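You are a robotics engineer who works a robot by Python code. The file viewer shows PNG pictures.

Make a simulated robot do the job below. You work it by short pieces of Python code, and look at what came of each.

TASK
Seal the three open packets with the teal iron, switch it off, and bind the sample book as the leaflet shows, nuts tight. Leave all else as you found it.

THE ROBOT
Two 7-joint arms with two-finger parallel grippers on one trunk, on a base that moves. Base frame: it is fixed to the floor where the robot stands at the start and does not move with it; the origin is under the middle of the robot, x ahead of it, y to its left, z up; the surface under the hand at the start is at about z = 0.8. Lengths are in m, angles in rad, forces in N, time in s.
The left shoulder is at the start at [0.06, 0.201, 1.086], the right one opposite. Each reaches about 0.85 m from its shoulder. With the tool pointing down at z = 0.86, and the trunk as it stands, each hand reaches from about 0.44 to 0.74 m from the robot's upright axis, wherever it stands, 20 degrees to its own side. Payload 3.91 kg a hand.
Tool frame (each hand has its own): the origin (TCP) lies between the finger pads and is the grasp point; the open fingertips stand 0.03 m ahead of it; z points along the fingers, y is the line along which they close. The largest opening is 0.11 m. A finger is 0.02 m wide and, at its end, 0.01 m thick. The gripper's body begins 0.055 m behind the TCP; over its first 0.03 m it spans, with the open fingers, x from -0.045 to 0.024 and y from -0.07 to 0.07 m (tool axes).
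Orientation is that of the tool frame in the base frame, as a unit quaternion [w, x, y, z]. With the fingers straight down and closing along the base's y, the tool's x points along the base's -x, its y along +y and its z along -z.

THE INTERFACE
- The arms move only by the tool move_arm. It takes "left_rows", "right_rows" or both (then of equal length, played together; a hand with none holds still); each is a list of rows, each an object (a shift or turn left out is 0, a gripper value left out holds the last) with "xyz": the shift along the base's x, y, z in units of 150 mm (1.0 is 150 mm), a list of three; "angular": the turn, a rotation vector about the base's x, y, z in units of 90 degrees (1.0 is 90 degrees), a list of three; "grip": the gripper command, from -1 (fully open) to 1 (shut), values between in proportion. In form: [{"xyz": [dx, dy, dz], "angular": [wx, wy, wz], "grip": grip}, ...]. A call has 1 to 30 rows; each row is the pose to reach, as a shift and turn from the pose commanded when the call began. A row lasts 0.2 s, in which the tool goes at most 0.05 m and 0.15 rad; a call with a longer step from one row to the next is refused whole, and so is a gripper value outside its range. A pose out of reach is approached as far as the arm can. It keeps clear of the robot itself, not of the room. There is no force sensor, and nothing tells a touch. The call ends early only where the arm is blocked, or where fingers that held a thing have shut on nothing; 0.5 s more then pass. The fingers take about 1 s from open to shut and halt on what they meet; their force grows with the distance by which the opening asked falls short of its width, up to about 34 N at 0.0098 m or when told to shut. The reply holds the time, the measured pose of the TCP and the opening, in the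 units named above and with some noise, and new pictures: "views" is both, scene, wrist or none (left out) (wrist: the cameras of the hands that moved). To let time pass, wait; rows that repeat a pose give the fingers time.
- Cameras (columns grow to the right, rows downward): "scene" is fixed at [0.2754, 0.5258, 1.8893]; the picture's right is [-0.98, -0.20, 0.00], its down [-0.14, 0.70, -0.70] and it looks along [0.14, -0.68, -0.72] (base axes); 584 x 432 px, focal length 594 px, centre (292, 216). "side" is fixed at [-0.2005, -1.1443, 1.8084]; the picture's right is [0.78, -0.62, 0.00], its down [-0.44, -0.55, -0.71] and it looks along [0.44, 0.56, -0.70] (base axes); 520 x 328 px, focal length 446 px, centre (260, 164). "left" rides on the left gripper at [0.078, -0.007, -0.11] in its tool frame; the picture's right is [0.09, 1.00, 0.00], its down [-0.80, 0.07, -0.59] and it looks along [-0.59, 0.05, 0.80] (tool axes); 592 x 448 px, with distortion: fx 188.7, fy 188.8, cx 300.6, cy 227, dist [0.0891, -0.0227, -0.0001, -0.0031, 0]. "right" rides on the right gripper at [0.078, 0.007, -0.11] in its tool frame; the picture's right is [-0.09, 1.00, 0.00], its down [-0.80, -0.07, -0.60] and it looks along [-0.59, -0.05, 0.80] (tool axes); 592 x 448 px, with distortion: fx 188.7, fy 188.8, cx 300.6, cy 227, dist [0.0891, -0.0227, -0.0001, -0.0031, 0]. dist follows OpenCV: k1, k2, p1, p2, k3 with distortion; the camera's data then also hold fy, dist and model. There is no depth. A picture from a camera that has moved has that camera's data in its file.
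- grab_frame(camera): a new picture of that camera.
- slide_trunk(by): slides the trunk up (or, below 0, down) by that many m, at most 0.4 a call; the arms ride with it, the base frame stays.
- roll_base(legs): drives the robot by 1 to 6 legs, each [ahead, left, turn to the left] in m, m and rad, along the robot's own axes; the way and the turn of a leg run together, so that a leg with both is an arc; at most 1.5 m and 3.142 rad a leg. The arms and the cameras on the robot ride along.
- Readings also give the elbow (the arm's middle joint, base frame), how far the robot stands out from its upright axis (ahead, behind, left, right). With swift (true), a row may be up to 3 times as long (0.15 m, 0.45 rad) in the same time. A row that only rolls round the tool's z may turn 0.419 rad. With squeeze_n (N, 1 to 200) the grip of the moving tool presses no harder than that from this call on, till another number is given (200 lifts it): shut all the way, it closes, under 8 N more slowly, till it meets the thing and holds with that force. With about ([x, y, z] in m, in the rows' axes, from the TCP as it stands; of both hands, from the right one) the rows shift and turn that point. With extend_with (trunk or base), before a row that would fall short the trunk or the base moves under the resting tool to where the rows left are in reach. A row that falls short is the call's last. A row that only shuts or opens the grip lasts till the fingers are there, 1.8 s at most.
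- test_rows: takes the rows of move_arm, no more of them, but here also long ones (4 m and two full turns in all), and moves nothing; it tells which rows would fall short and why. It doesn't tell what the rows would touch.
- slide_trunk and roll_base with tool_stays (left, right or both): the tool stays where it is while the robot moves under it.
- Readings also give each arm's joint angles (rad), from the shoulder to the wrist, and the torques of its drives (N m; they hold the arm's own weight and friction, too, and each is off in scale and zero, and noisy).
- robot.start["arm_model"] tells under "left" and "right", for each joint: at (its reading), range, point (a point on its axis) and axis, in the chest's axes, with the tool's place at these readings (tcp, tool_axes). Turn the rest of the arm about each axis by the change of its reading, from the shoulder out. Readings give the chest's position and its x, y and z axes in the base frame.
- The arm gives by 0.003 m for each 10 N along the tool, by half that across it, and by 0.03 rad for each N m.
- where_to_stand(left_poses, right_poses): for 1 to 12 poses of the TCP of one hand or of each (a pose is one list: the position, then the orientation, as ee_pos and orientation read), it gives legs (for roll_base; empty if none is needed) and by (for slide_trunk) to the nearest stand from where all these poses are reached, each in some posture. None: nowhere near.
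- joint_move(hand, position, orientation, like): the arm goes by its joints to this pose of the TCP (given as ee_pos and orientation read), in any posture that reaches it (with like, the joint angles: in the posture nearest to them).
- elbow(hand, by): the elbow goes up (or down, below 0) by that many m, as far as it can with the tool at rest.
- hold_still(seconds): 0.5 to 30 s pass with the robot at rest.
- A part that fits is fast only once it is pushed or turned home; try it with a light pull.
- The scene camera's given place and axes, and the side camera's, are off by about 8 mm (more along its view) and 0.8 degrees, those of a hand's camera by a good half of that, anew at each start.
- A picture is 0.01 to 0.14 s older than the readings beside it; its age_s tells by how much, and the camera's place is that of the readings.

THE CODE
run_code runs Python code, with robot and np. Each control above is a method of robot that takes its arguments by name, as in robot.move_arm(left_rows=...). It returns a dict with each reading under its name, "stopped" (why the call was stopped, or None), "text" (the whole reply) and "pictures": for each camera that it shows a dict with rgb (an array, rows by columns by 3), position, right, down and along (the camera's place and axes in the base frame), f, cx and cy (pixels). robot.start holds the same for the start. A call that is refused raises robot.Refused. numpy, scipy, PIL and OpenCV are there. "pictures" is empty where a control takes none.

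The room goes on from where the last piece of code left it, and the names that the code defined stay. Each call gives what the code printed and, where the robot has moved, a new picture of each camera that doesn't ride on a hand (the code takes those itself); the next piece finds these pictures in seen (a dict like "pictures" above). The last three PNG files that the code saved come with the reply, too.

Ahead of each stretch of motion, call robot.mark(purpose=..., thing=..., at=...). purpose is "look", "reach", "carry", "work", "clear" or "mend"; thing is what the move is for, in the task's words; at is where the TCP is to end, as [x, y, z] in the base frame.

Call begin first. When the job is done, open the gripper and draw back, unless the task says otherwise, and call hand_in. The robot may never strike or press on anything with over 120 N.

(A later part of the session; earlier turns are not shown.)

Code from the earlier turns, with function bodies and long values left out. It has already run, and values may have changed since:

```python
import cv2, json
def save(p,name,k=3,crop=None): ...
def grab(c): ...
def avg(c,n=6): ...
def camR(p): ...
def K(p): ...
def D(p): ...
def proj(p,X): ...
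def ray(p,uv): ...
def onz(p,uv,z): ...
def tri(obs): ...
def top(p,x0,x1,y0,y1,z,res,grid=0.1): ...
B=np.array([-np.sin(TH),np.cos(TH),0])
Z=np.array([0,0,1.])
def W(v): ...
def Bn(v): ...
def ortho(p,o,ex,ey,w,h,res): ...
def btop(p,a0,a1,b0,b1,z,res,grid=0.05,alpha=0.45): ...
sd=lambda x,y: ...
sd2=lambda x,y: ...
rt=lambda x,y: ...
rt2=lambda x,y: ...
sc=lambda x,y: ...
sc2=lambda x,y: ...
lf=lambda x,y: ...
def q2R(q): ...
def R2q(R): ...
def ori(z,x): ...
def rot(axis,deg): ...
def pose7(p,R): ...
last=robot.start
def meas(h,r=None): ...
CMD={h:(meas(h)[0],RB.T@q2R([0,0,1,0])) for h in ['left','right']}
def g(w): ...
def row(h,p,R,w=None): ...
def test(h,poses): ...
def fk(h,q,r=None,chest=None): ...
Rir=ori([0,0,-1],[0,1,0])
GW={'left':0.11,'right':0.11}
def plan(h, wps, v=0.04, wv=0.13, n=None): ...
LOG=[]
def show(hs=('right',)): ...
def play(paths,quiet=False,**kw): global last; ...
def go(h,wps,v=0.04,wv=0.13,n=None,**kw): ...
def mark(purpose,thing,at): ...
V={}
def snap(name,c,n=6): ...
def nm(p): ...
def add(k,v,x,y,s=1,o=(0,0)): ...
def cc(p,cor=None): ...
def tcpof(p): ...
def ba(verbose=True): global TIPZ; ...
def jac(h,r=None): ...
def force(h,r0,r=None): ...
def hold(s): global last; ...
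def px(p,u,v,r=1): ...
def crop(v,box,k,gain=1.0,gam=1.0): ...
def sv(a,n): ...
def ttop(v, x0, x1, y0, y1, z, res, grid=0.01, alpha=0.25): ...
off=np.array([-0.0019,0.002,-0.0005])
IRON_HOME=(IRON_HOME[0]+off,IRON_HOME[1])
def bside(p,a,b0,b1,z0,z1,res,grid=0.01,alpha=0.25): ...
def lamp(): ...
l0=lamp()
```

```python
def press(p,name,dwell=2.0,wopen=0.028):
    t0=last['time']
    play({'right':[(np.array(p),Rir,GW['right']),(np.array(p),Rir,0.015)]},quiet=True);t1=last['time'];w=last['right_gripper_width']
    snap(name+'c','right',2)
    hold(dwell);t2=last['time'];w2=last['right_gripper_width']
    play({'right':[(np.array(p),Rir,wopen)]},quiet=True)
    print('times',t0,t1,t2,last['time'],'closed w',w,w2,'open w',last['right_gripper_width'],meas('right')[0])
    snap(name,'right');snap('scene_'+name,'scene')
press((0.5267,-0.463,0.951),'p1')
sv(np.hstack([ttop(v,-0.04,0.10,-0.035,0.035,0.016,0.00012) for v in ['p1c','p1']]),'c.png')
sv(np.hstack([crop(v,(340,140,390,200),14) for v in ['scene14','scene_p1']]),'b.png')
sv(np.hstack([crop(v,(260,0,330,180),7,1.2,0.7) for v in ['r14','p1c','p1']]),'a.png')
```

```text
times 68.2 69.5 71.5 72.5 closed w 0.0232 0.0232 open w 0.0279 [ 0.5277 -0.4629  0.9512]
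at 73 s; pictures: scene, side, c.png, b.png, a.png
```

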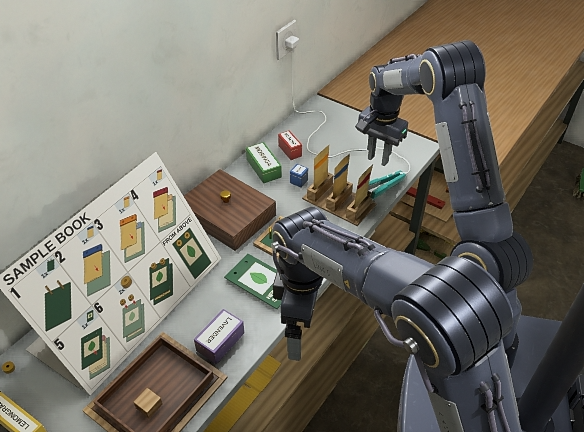

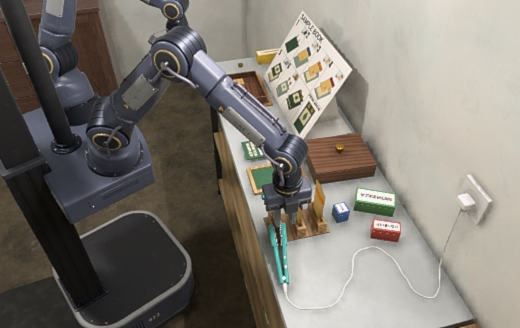

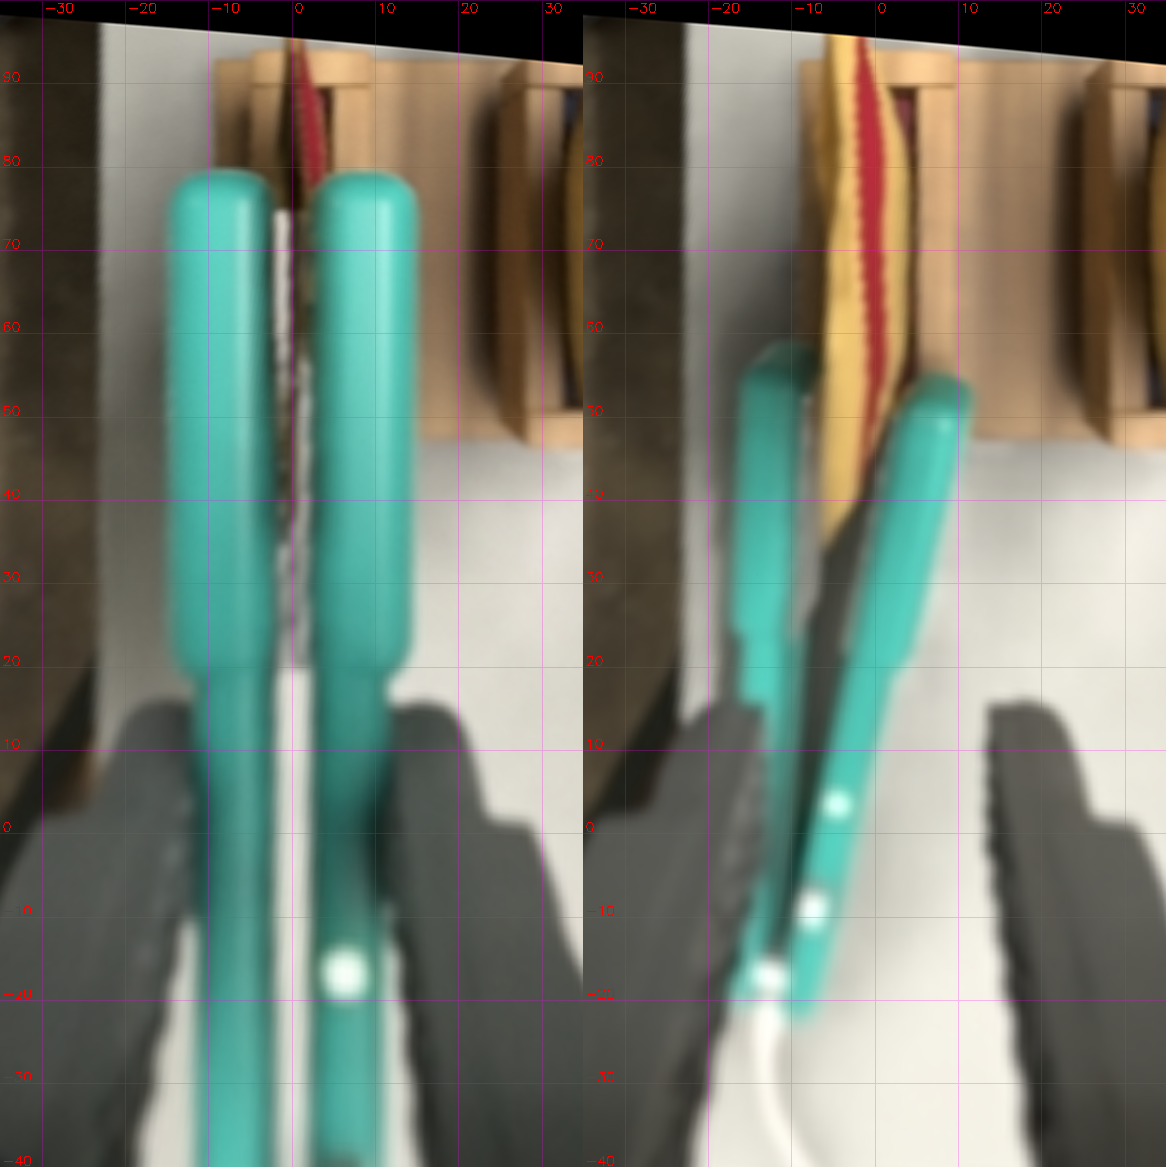

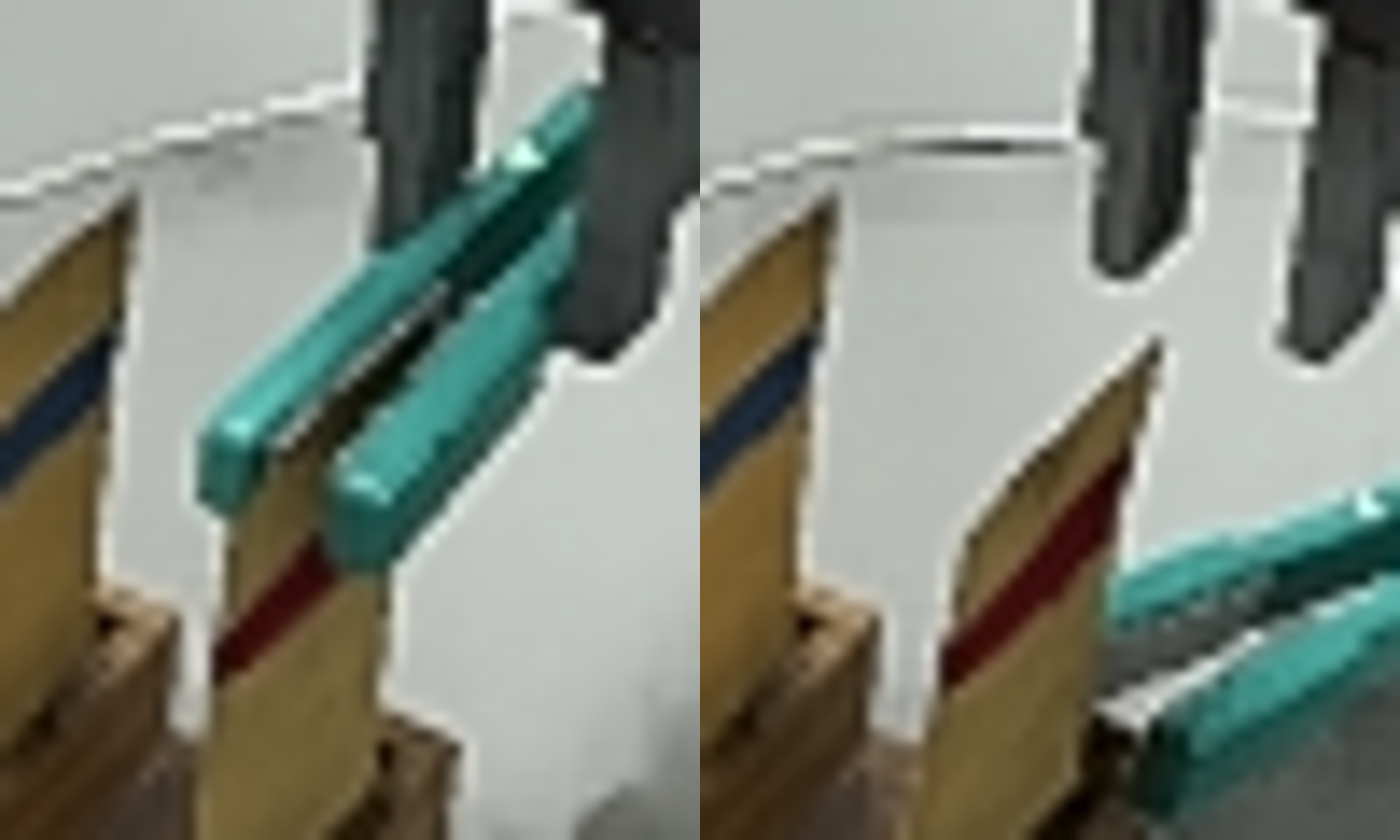

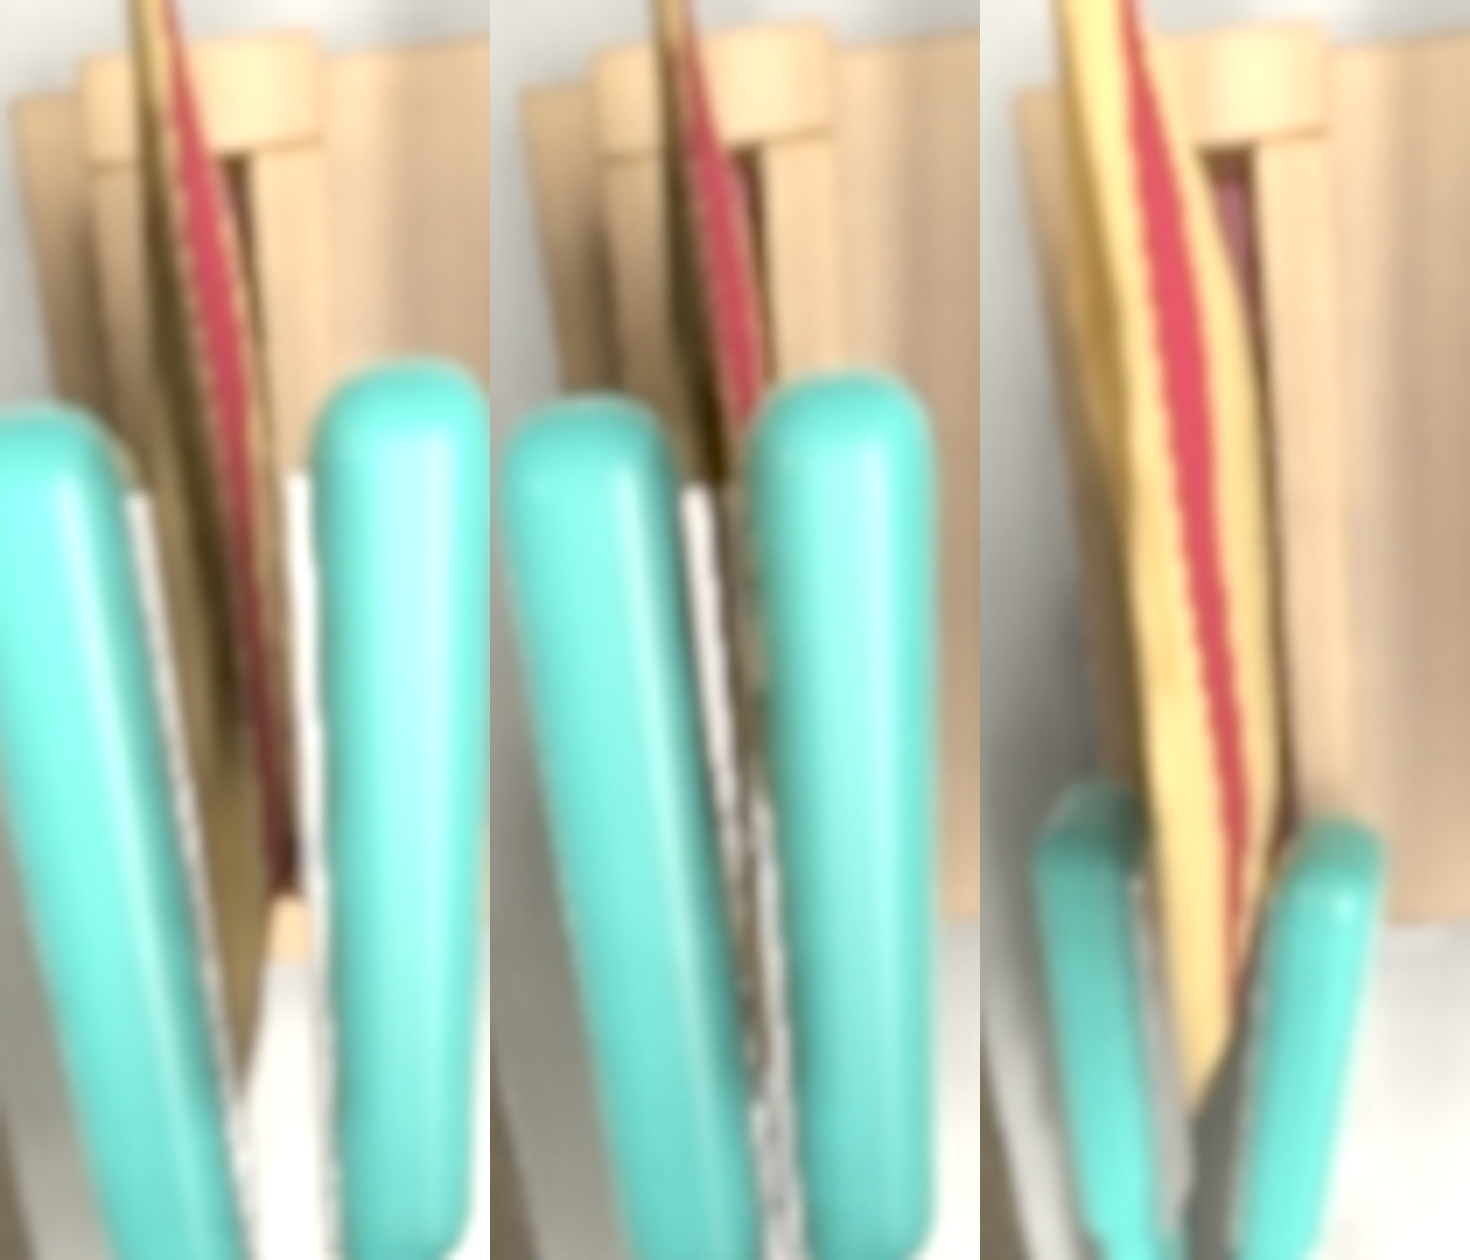

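```python
snap('r15','right');snap('scene15','scene');snap('side15','side');snap('left15','left')
sv(crop('r15',(255,90,335,240),9),'a.png')
sv(crop('scene15',(340,150,420,220),16),'b.png')
sv(crop('side15',(255,210,315,300),14),'c.png')
print(np.abs(V['r15']['rgb']-V['p1']['rgb']).max())
```

```text
11.333333333333343
at 73 s; pictures: a.png, b.png, c.png
```

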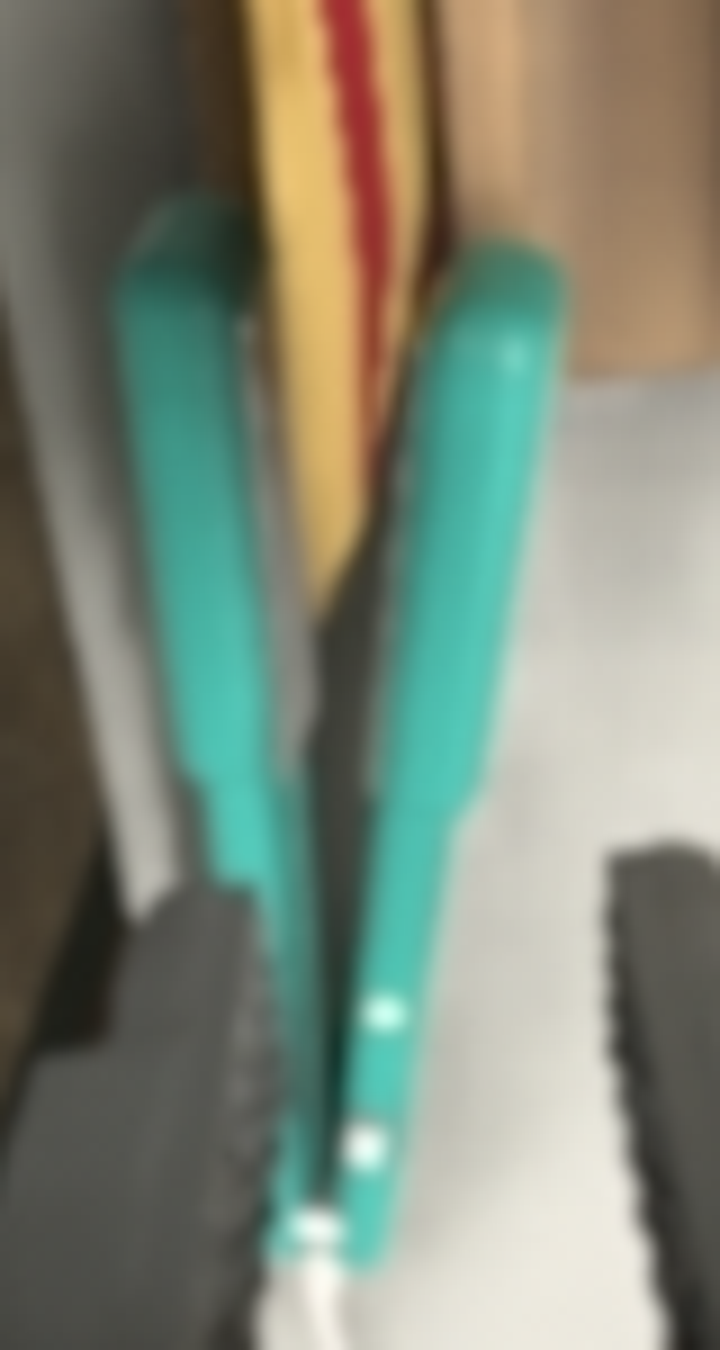

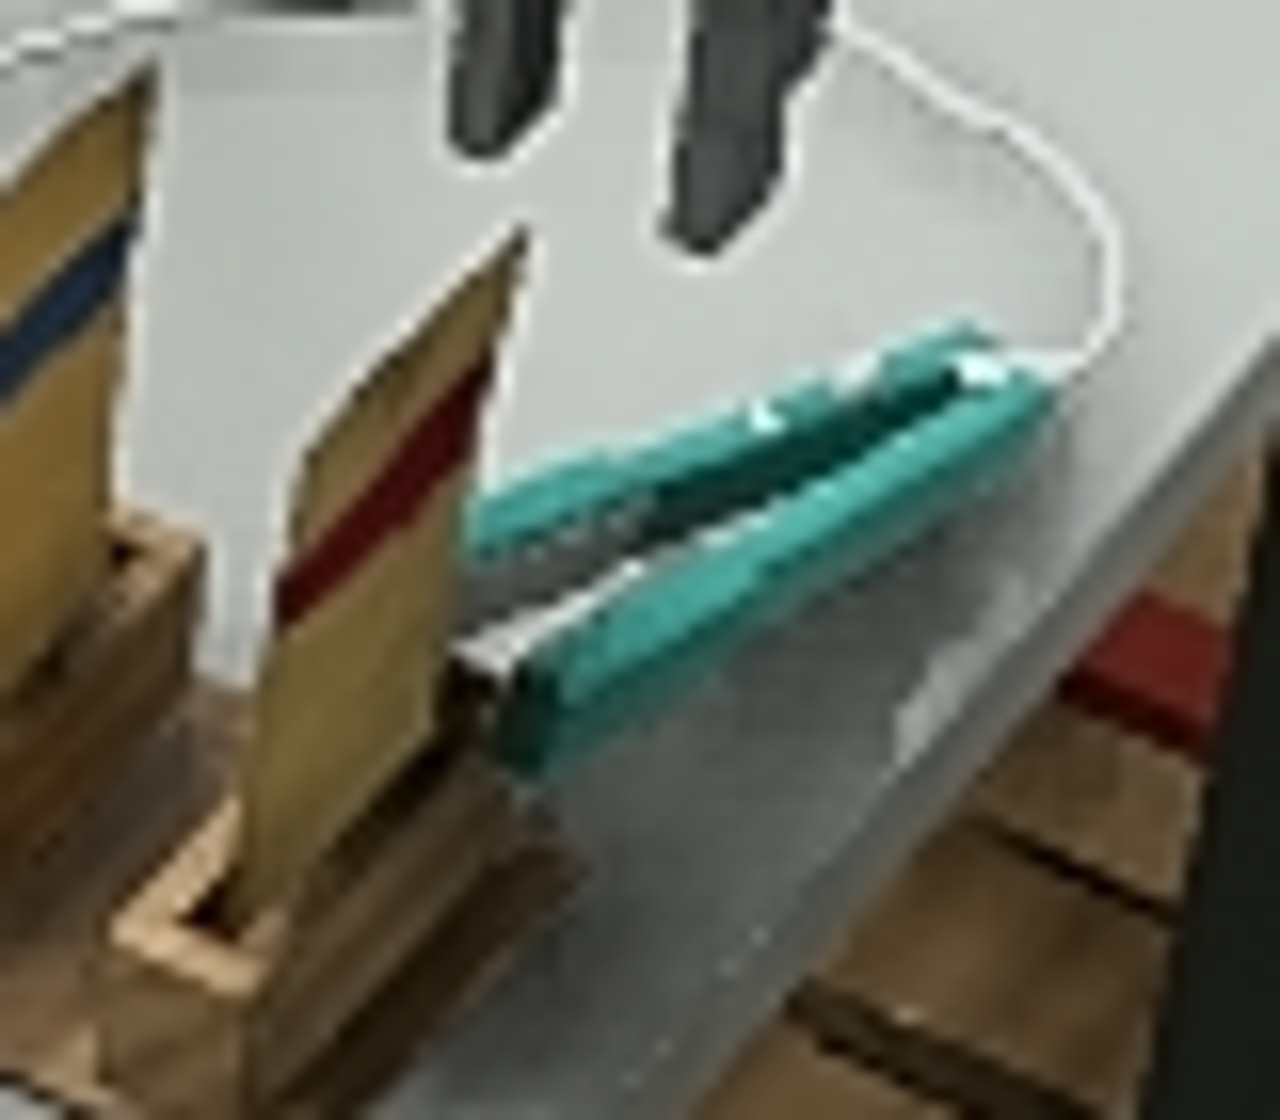

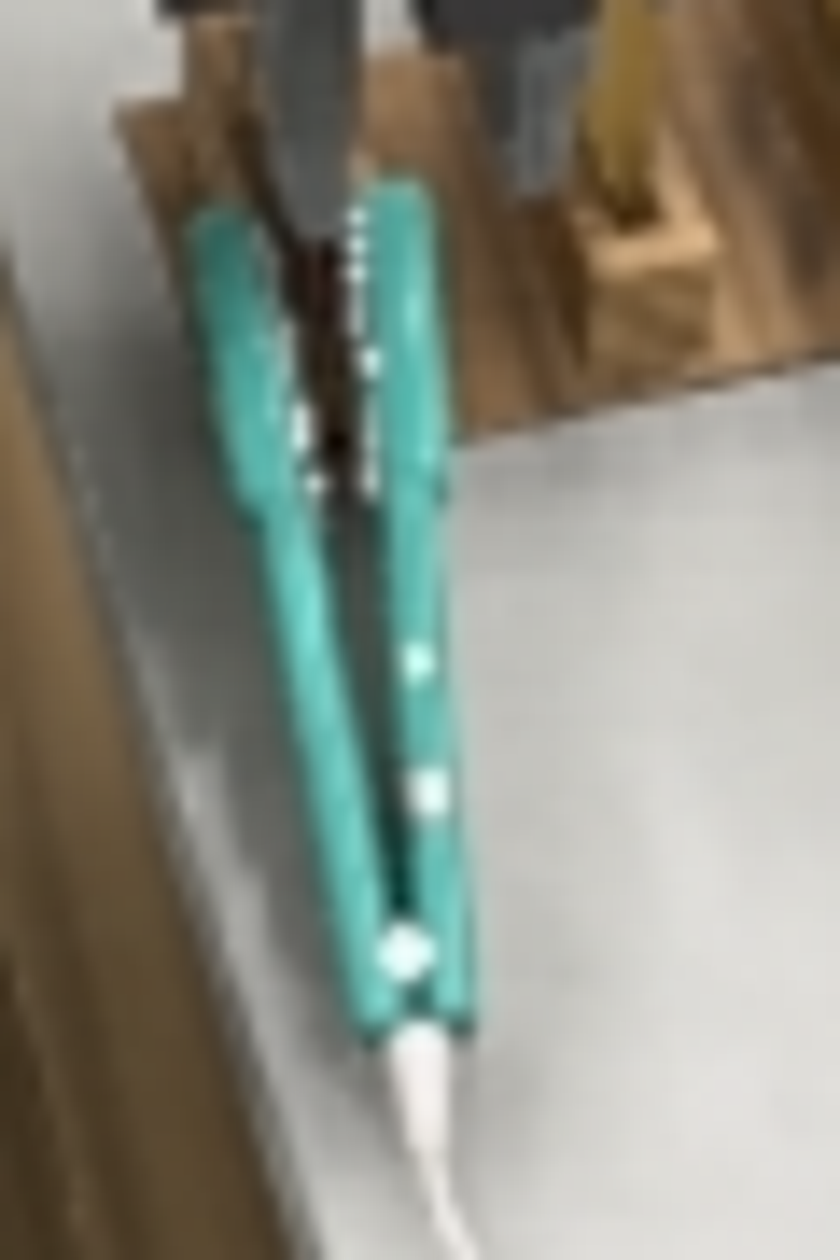

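```python
def T(*obs):
    X,e=tri([(cc(v),np.array([o[0]+x/s,o[1]+y/s])) for (v,s,o),x,y in obs]);print(Bn(X),np.array(e).tolist());return Bn(X)
a_=('r15',9,(255,90));b_=('scene15',16,(340,150));c_=('side15',14,(255,210))
led=T((a_,385,1013),(b_,763,413),(c_,417,661));hin=T((a_,316,1227),(b_,982,370),(c_,405,951));kn=T((a_,365,1148),(b_,853,372),(c_,428,791))
pF=T((a_,375,795),(c_,370,497));pN=T((a_,285,780),(c_,316,495));tN=T((a_,240,320),(c_,255,230));tF=T((a_,418,355),(c_,356,207))
mid=(pF+pN)/2;ax=(mid+np.array([0,0,0.003]))-hin;print(ax/np.linalg.norm(ax),np.linalg.norm(ax));ax=(tF+tN)/2+np.array([0,0,0.003])-hin;print(ax/np.linalg.norm(ax),np.linalg.norm(ax))
print((led-hin)/np.linalg.norm(led-hin),np.linalg.norm(led-hin))
print(LOG[-1]['text'])
```

```text
[ 0.5165 -0.5123  0.8393] [[0.0, -0.2], [0.0, -0.1], [-0.0, 0.1]]
[ 0.4996 -0.5606  0.8231] [[0.0, -0.4], [-0.1, -0.3], [-0.2, 0.1]]
[ 0.5112 -0.5367  0.8347] [[0.3, -1.2], [0.4, -0.5], [-0.1, 0.1]]
[ 0.5181 -0.4782  0.8437] [[-0.5, -0.1], [0.2, -0.0]]
[ 0.5076 -0.4753  0.8442] [[0.2, 0.0], [-0.1, -0.0]]
[ 0.5109 -0.4221  0.8569] [[-0.1, -0.0], [0.0, 0.0]]
[ 0.5294 -0.4259  0.8627] [[0.4, 0.1], [-0.1, 0.0]]
[0.1502 0.9512 0.2697] 0.0882209785804015
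[0.1429 0.9505 0.2759] 0.1437773863064256
[0.3139 0.9007 0.3002] 0.053656592900146065
time: 72.5
left_ee_pos: [0.373, -0.0544, 1.05]
left_orientation: [-0.002, 0.001, 1.0, 0.001]
left_gripper_width: 0.11
left_joint angles: [-0.887, 0.592, -0.175, 1.7, -0.182, 1.094, 0.831]
left_joint torques: [-3.74, -10.2, 1.25, -5.21, -0.01, -0.01, 0.01]
left_elbow: [0.1792, 0.1607, 1.3989]
right_ee_pos: [0.2916, -0.6385, 0.9512]
right_orientation: [-0.001, 0.839, 0.544, 0.0]
right_gripper_width: 0.0279
right_joint angles: [0.705, 0.463, -0.48, 1.429, 0.066, 0.972, 0.857]
right_joint torques: [-2.42, -14.27, -0.6, -5.56, 0.01, 0.0, 0.08]
right_elbow: [0.1765, -0.3973, 1.3359]
right joints allow a turn about the tool's z of: [2.618, -4.189]
trunk travel left (down, up): [-0.53, 0.06]
robot x, y, heading: [-0.0027, -0.0019, -0.002]
stands out: [0.428, 0.287, 0.291, 0.693]
chest position: [0.0065, -0.007, 1.0871]
chest axes: [[1.0, 0.0, -0.0064], [0.0, 1.0, 0.0066], [0.0064, -0.0066, 1.0]]
at 73 s; pictures: none, as the robot has not moved
```

```python
axI=np.array([0.146,0.951,0.273]);axI/=np.linalg.norm(axI)
zI=-Z+axI*axI[2];Rg2=ori(zI,axI)
pg=hin+0.062*axI-0.004*Rg2[:,2];print(pg)
mark('mend','teal iron',pg)
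e=np.array([0.0005,0.001,0.001])
r=go('right',[(pg-0.065*Rg2[:,2]-e,Rg2,0.055),(pg-e,Rg2,0.055)],v=0.02,wv=0.08)
snap('r16','right');print(tcpof('r16')[0])
sv(np.hstack([ttop(v,-0.03,0.10,-0.04,0.04,0.005,0.00012) for v in ['r16']]),'c.png')
```

```text
[ 0.5085 -0.5028  0.8439]
right t 74.6 p [ 0.5074 -0.5041  0.8444] err mm [-0.6 -0.3  1.5] rot err deg [ 0.09 -0.08  0.24] w 0.0552 
  q [1.059, 0.747, -0.346, 1.227, 0.4, 1.065, 0.641] tau [-1.95, -18.31, -0.85, -4.56, 0.16, 0.22, 0.03] chest z 1.0871
[ 0.5069 -0.5027  0.845 ]
at 75 s; pictures: scene, side, c.png
```

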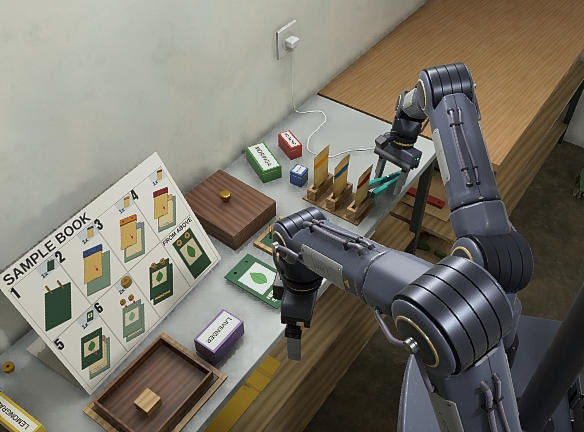

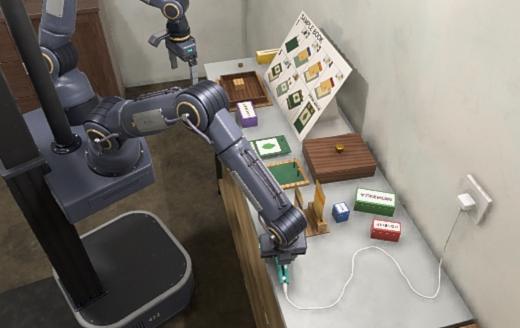

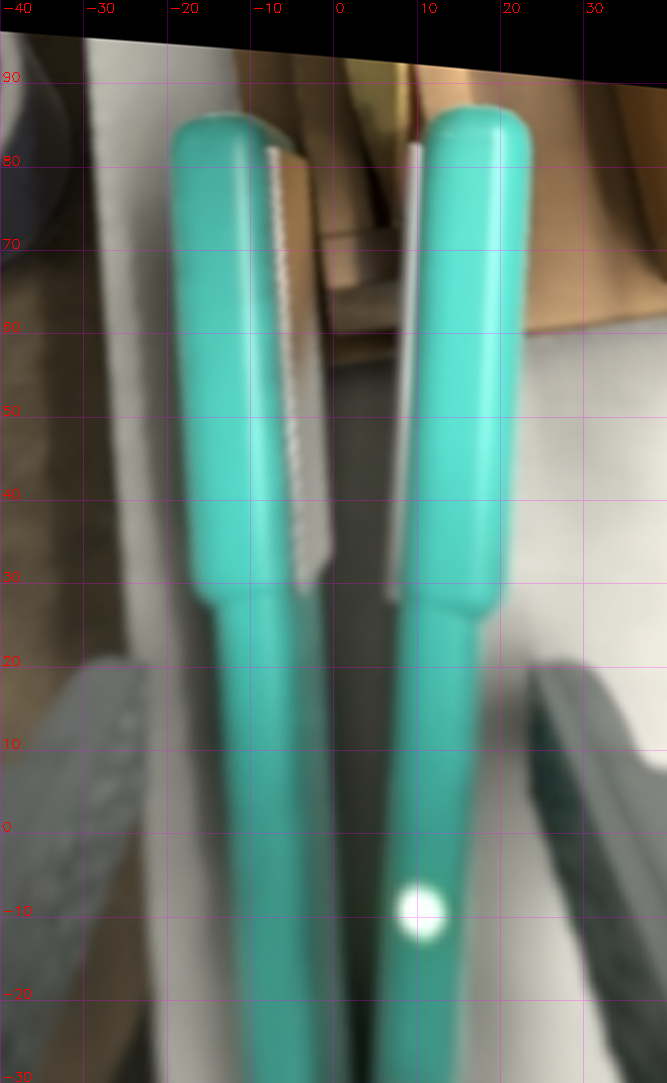

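```python
p=CMD['right'][0]+0.0025*Rg2[:,1]
r=play({'right':[(p,Rg2,0.04),(p,Rg2,0.0262)]},squeeze_n=4)
snap('r17','right')
sv(np.hstack([ttop(v,-0.03,0.10,-0.04,0.04,0.005,0.00012) for v in ['r16','r17']]),'c.png')
```

```text
right t 76.4 p [ 0.5098 -0.5049  0.8451] err mm [-0.7 -0.8  2.2] rot err deg [-0.25  0.08 -0.06] w 0.034 
  q [1.058, 0.752, -0.347, 1.218, 0.4, 1.066, 0.653] tau [-2.15, -18.32, -1.03, -4.48, 0.18, 0.26, 0.02] chest z 1.0871
at 76 s; pictures: scene, side, c.png
```

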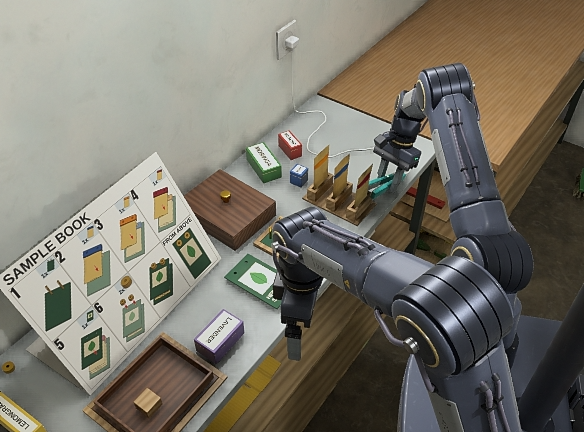

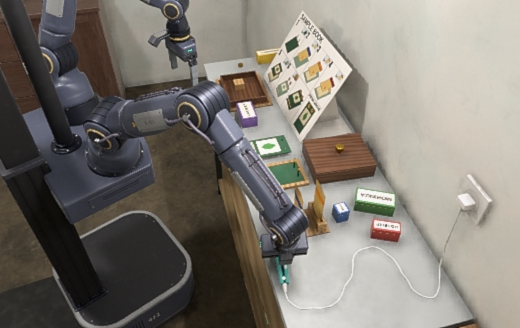

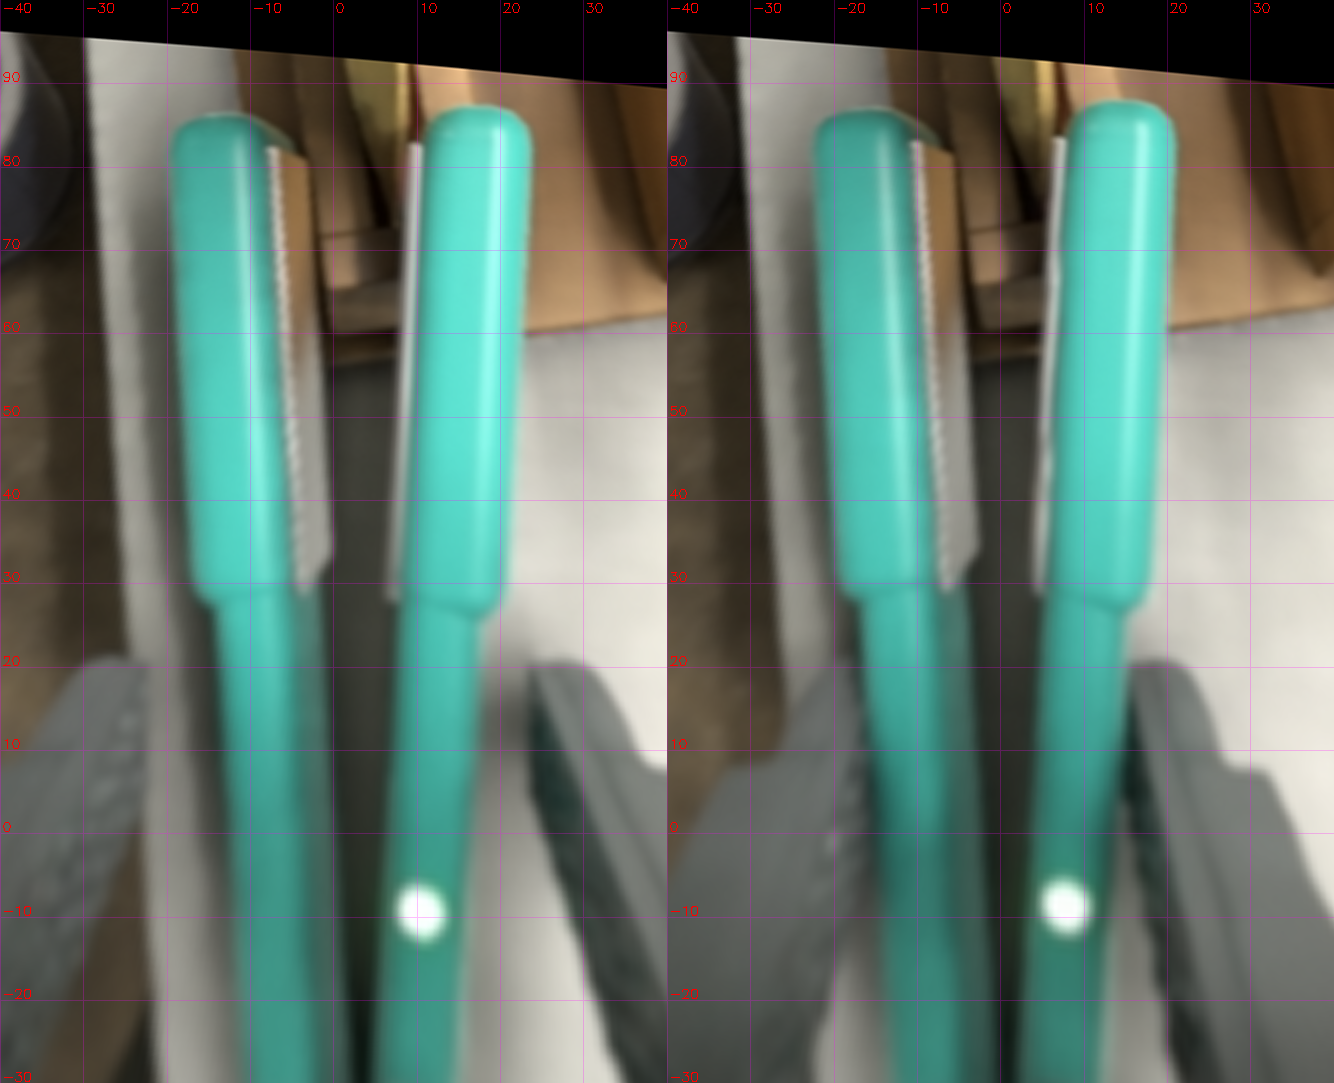

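```python
Rg3=Rg2@rot([1,0,0],-9)
c=CMD['right'][0]+0.014*Rg2[:,2];p=c-0.014*Rg3[:,2]
r=play({'right':[(CMD['right'][0],Rg2,0.04),((p+CMD['right'][0])/2,Rg2@rot([1,0,0],-4.5),0.04),(p,Rg3,0.04),(p,Rg3,0.0255)]},squeeze_n=5)
snap('r18','right')
sv(np.hstack([ttop(v,-0.03,0.10,-0.04,0.04,0.005,0.00012) for v in ['r17','r18']]),'c.png')
```

```text
right t 79.0 p [ 0.5084 -0.5066  0.8436] err mm [ 0.1 -2.9  0.8] rot err deg [-0.07  0.44  0.01] w 0.031 
  q [1.126, 0.695, -0.278, 1.335, 0.506, 0.92, 0.529] tau [-1.78, -18.18, -0.42, -4.72, 0.32, 0.15, 0.07] chest z 1.0871
at 79 s; pictures: scene, side, c.png
```

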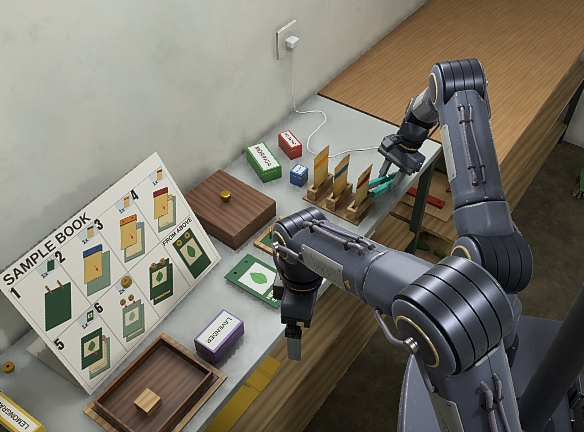

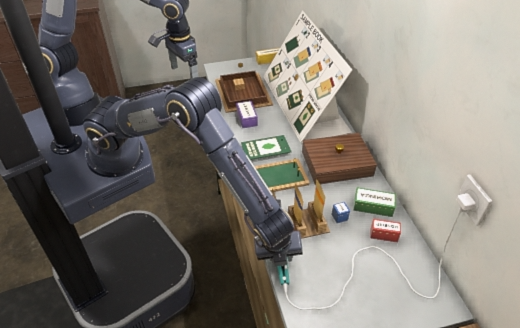

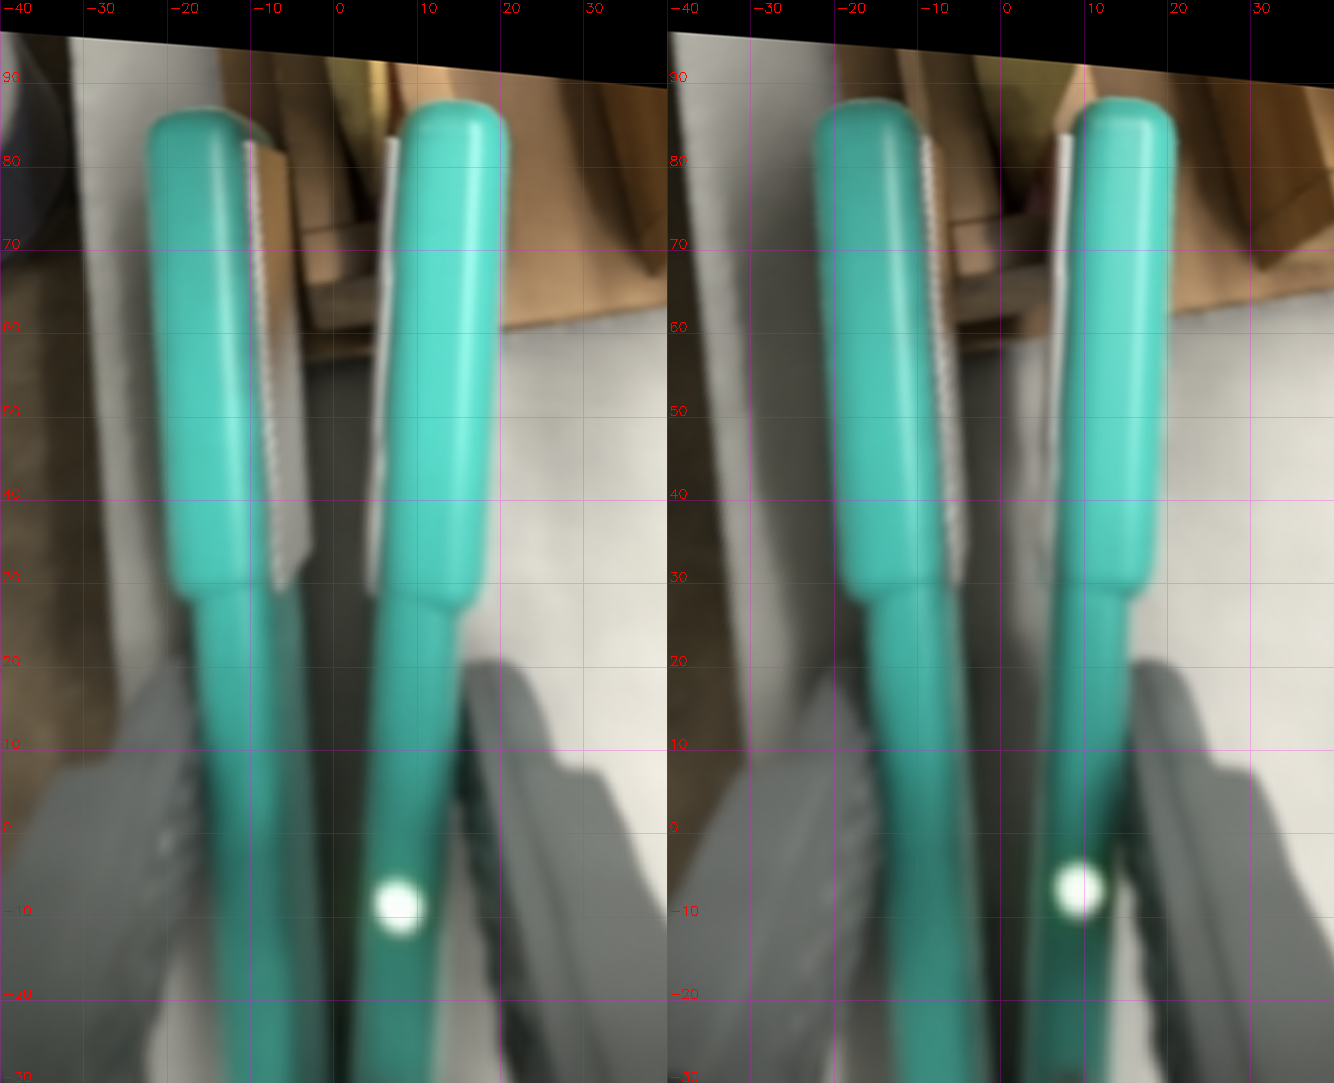

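```python
mark('mend','teal iron',(0.525,-0.54,0.84))
p=CMD['right'][0]
r=go('right',[(p+[0,-0.004,0.007],Rg3),(p+[0,-0.025,0.008],Rg3),((0.525,-0.542,0.839),Rir)],v=0.008,wv=0.08)
snap('r19','right')
sv(np.hstack([ttop(v,-0.03,0.10,-0.04,0.04,0.005,0.00012) for v in ['r18','r19']]),'c.png')
snap('scene19','scene',10);snap('side19','side',10)
sv(np.hstack([crop(v,(335,155,390,230),13,1.1,0.8) for v in ['scene1','scene19']]),'b.png')
```

```text
right t 81.3 p [ 0.5253 -0.5434  0.8399] err mm [ 0.3 -1.4  0.9] rot err deg [-0.03  0.16  0.12] w 0.0292 
  q [0.951, 0.778, -0.449, 1.194, 0.253, 0.888, 0.637] tau [-1.99, -19.04, -1.23, -5.03, 0.08, -0.04, 0.02] chest z 1.0871
at 81 s; pictures: scene, side, c.png, b.png
```

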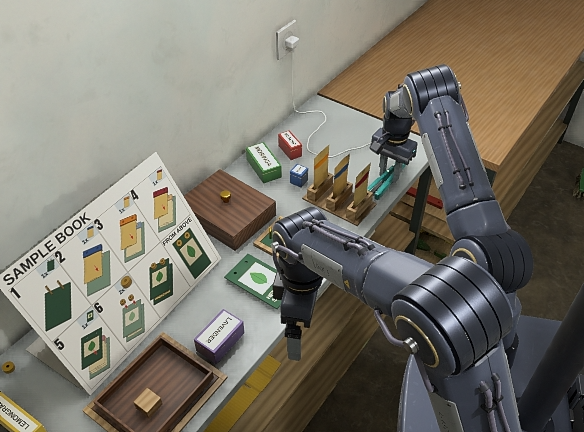

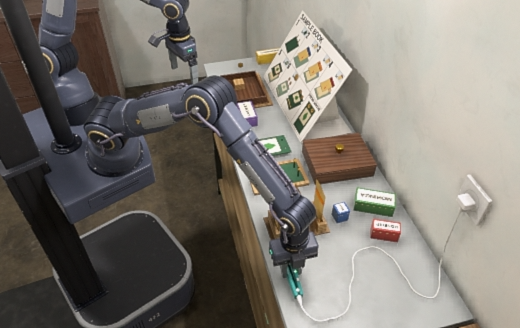

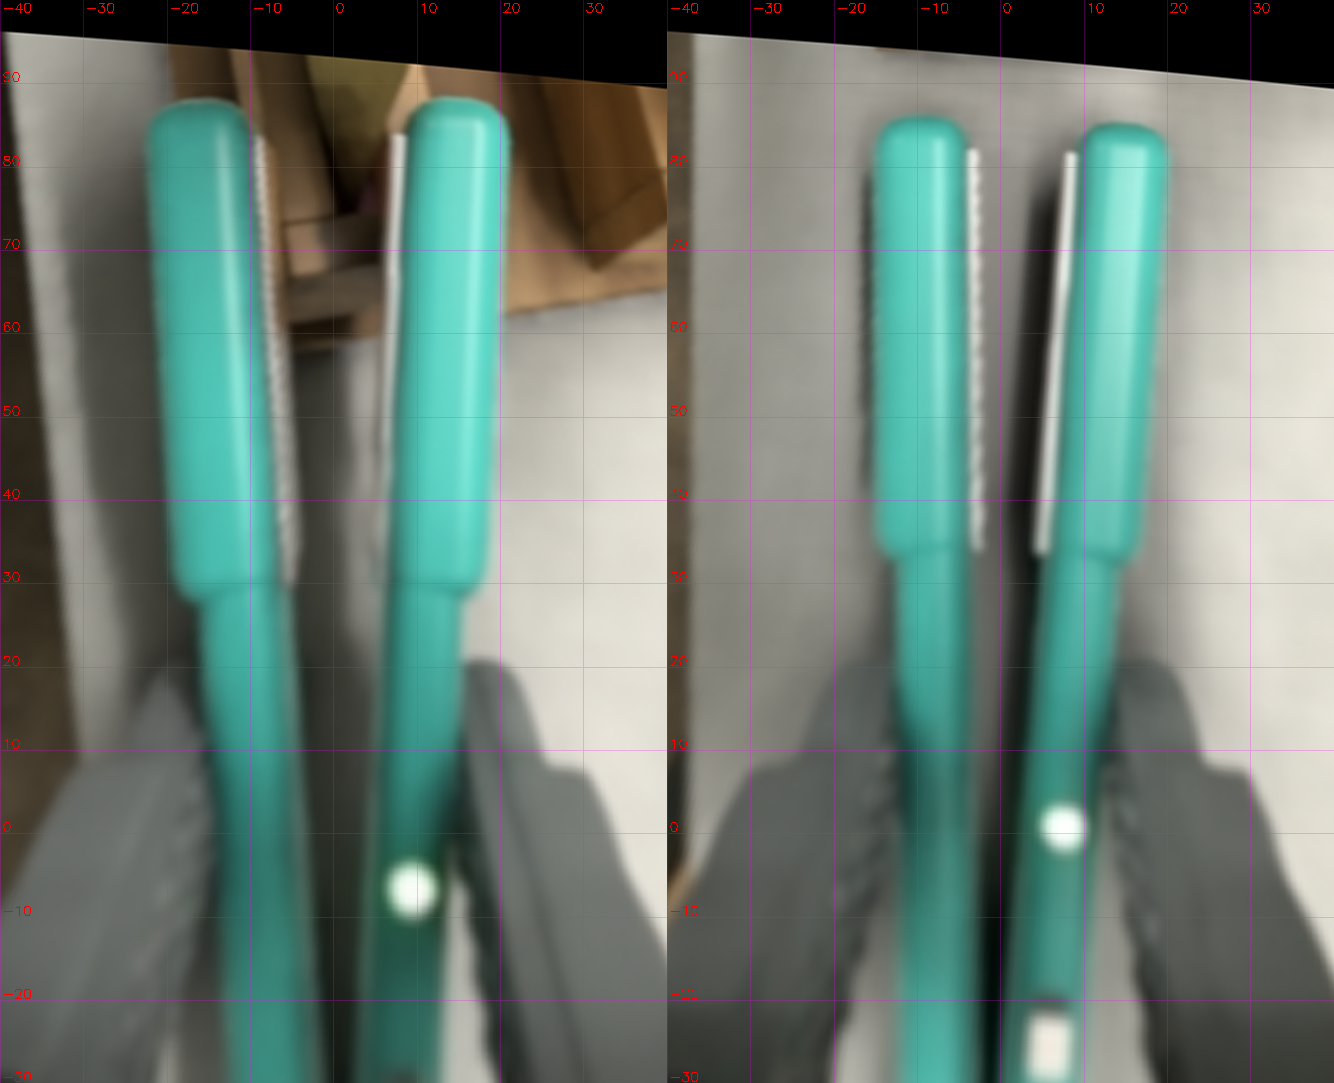

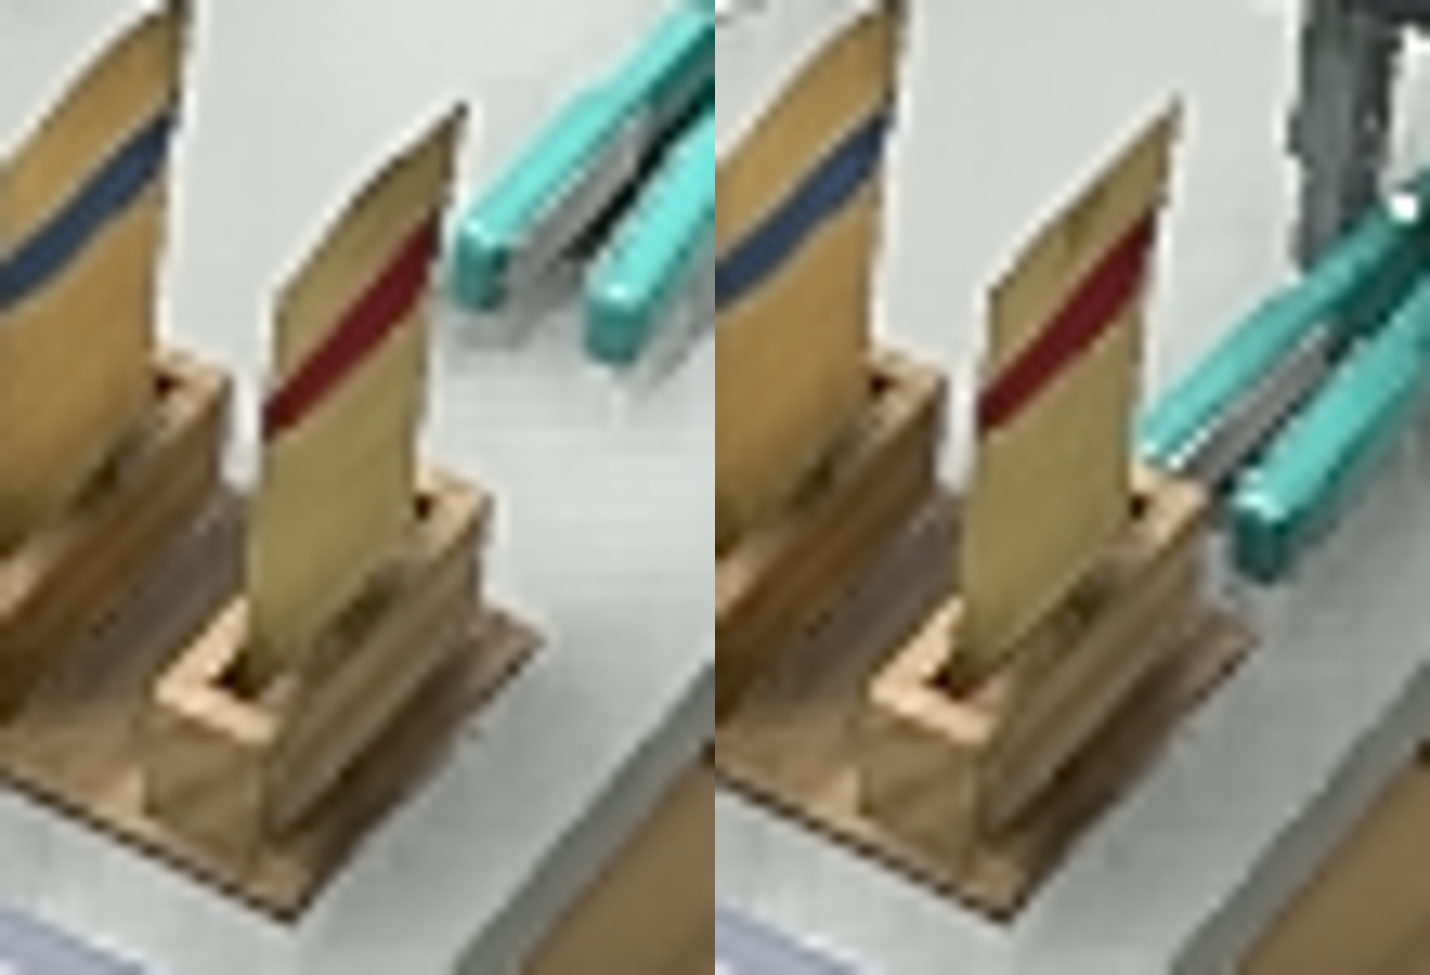

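```python
t,R=tcpof('r19')
sv(ttop('r19',-0.04,0.10,-0.04,0.04,t[2]-0.819,0.00012),'a.png')
Rt=rot(Z,-1.5)@Rir
mark('mend','teal iron',(0.525,-0.539,0.833))
p=np.array([0.525,-0.5385,0.8315])
r=play({'right':[(CMD['right'][0],Rir,0.038),((p+CMD['right'][0])/2,Rt,0.038),(p,Rt,0.038),(p,Rt,0.0255)]},squeeze_n=200)
snap('r20','right');print(tcpof('r20')[0])
sv(np.hstack([ttop(v,-0.04,0.10,-0.04,0.04,0.014,0.00012) for v in ['r10','r20']]),'c.png')
```

```text
right t 83.1 p [ 0.5258 -0.5376  0.8327] err mm [0.8 0.9 1.2] rot err deg [-0.03  0.16  0.12] w 0.0265 
  q [0.942, 0.792, -0.452, 1.199, 0.26, 0.874, 0.667] tau [-2.28, -18.47, -1.4, -4.79, 0.0, -0.01, 0.07] chest z 1.0871
[ 0.5261 -0.5385  0.8334]
at 83 s; pictures: scene, side, a.png, c.png
```

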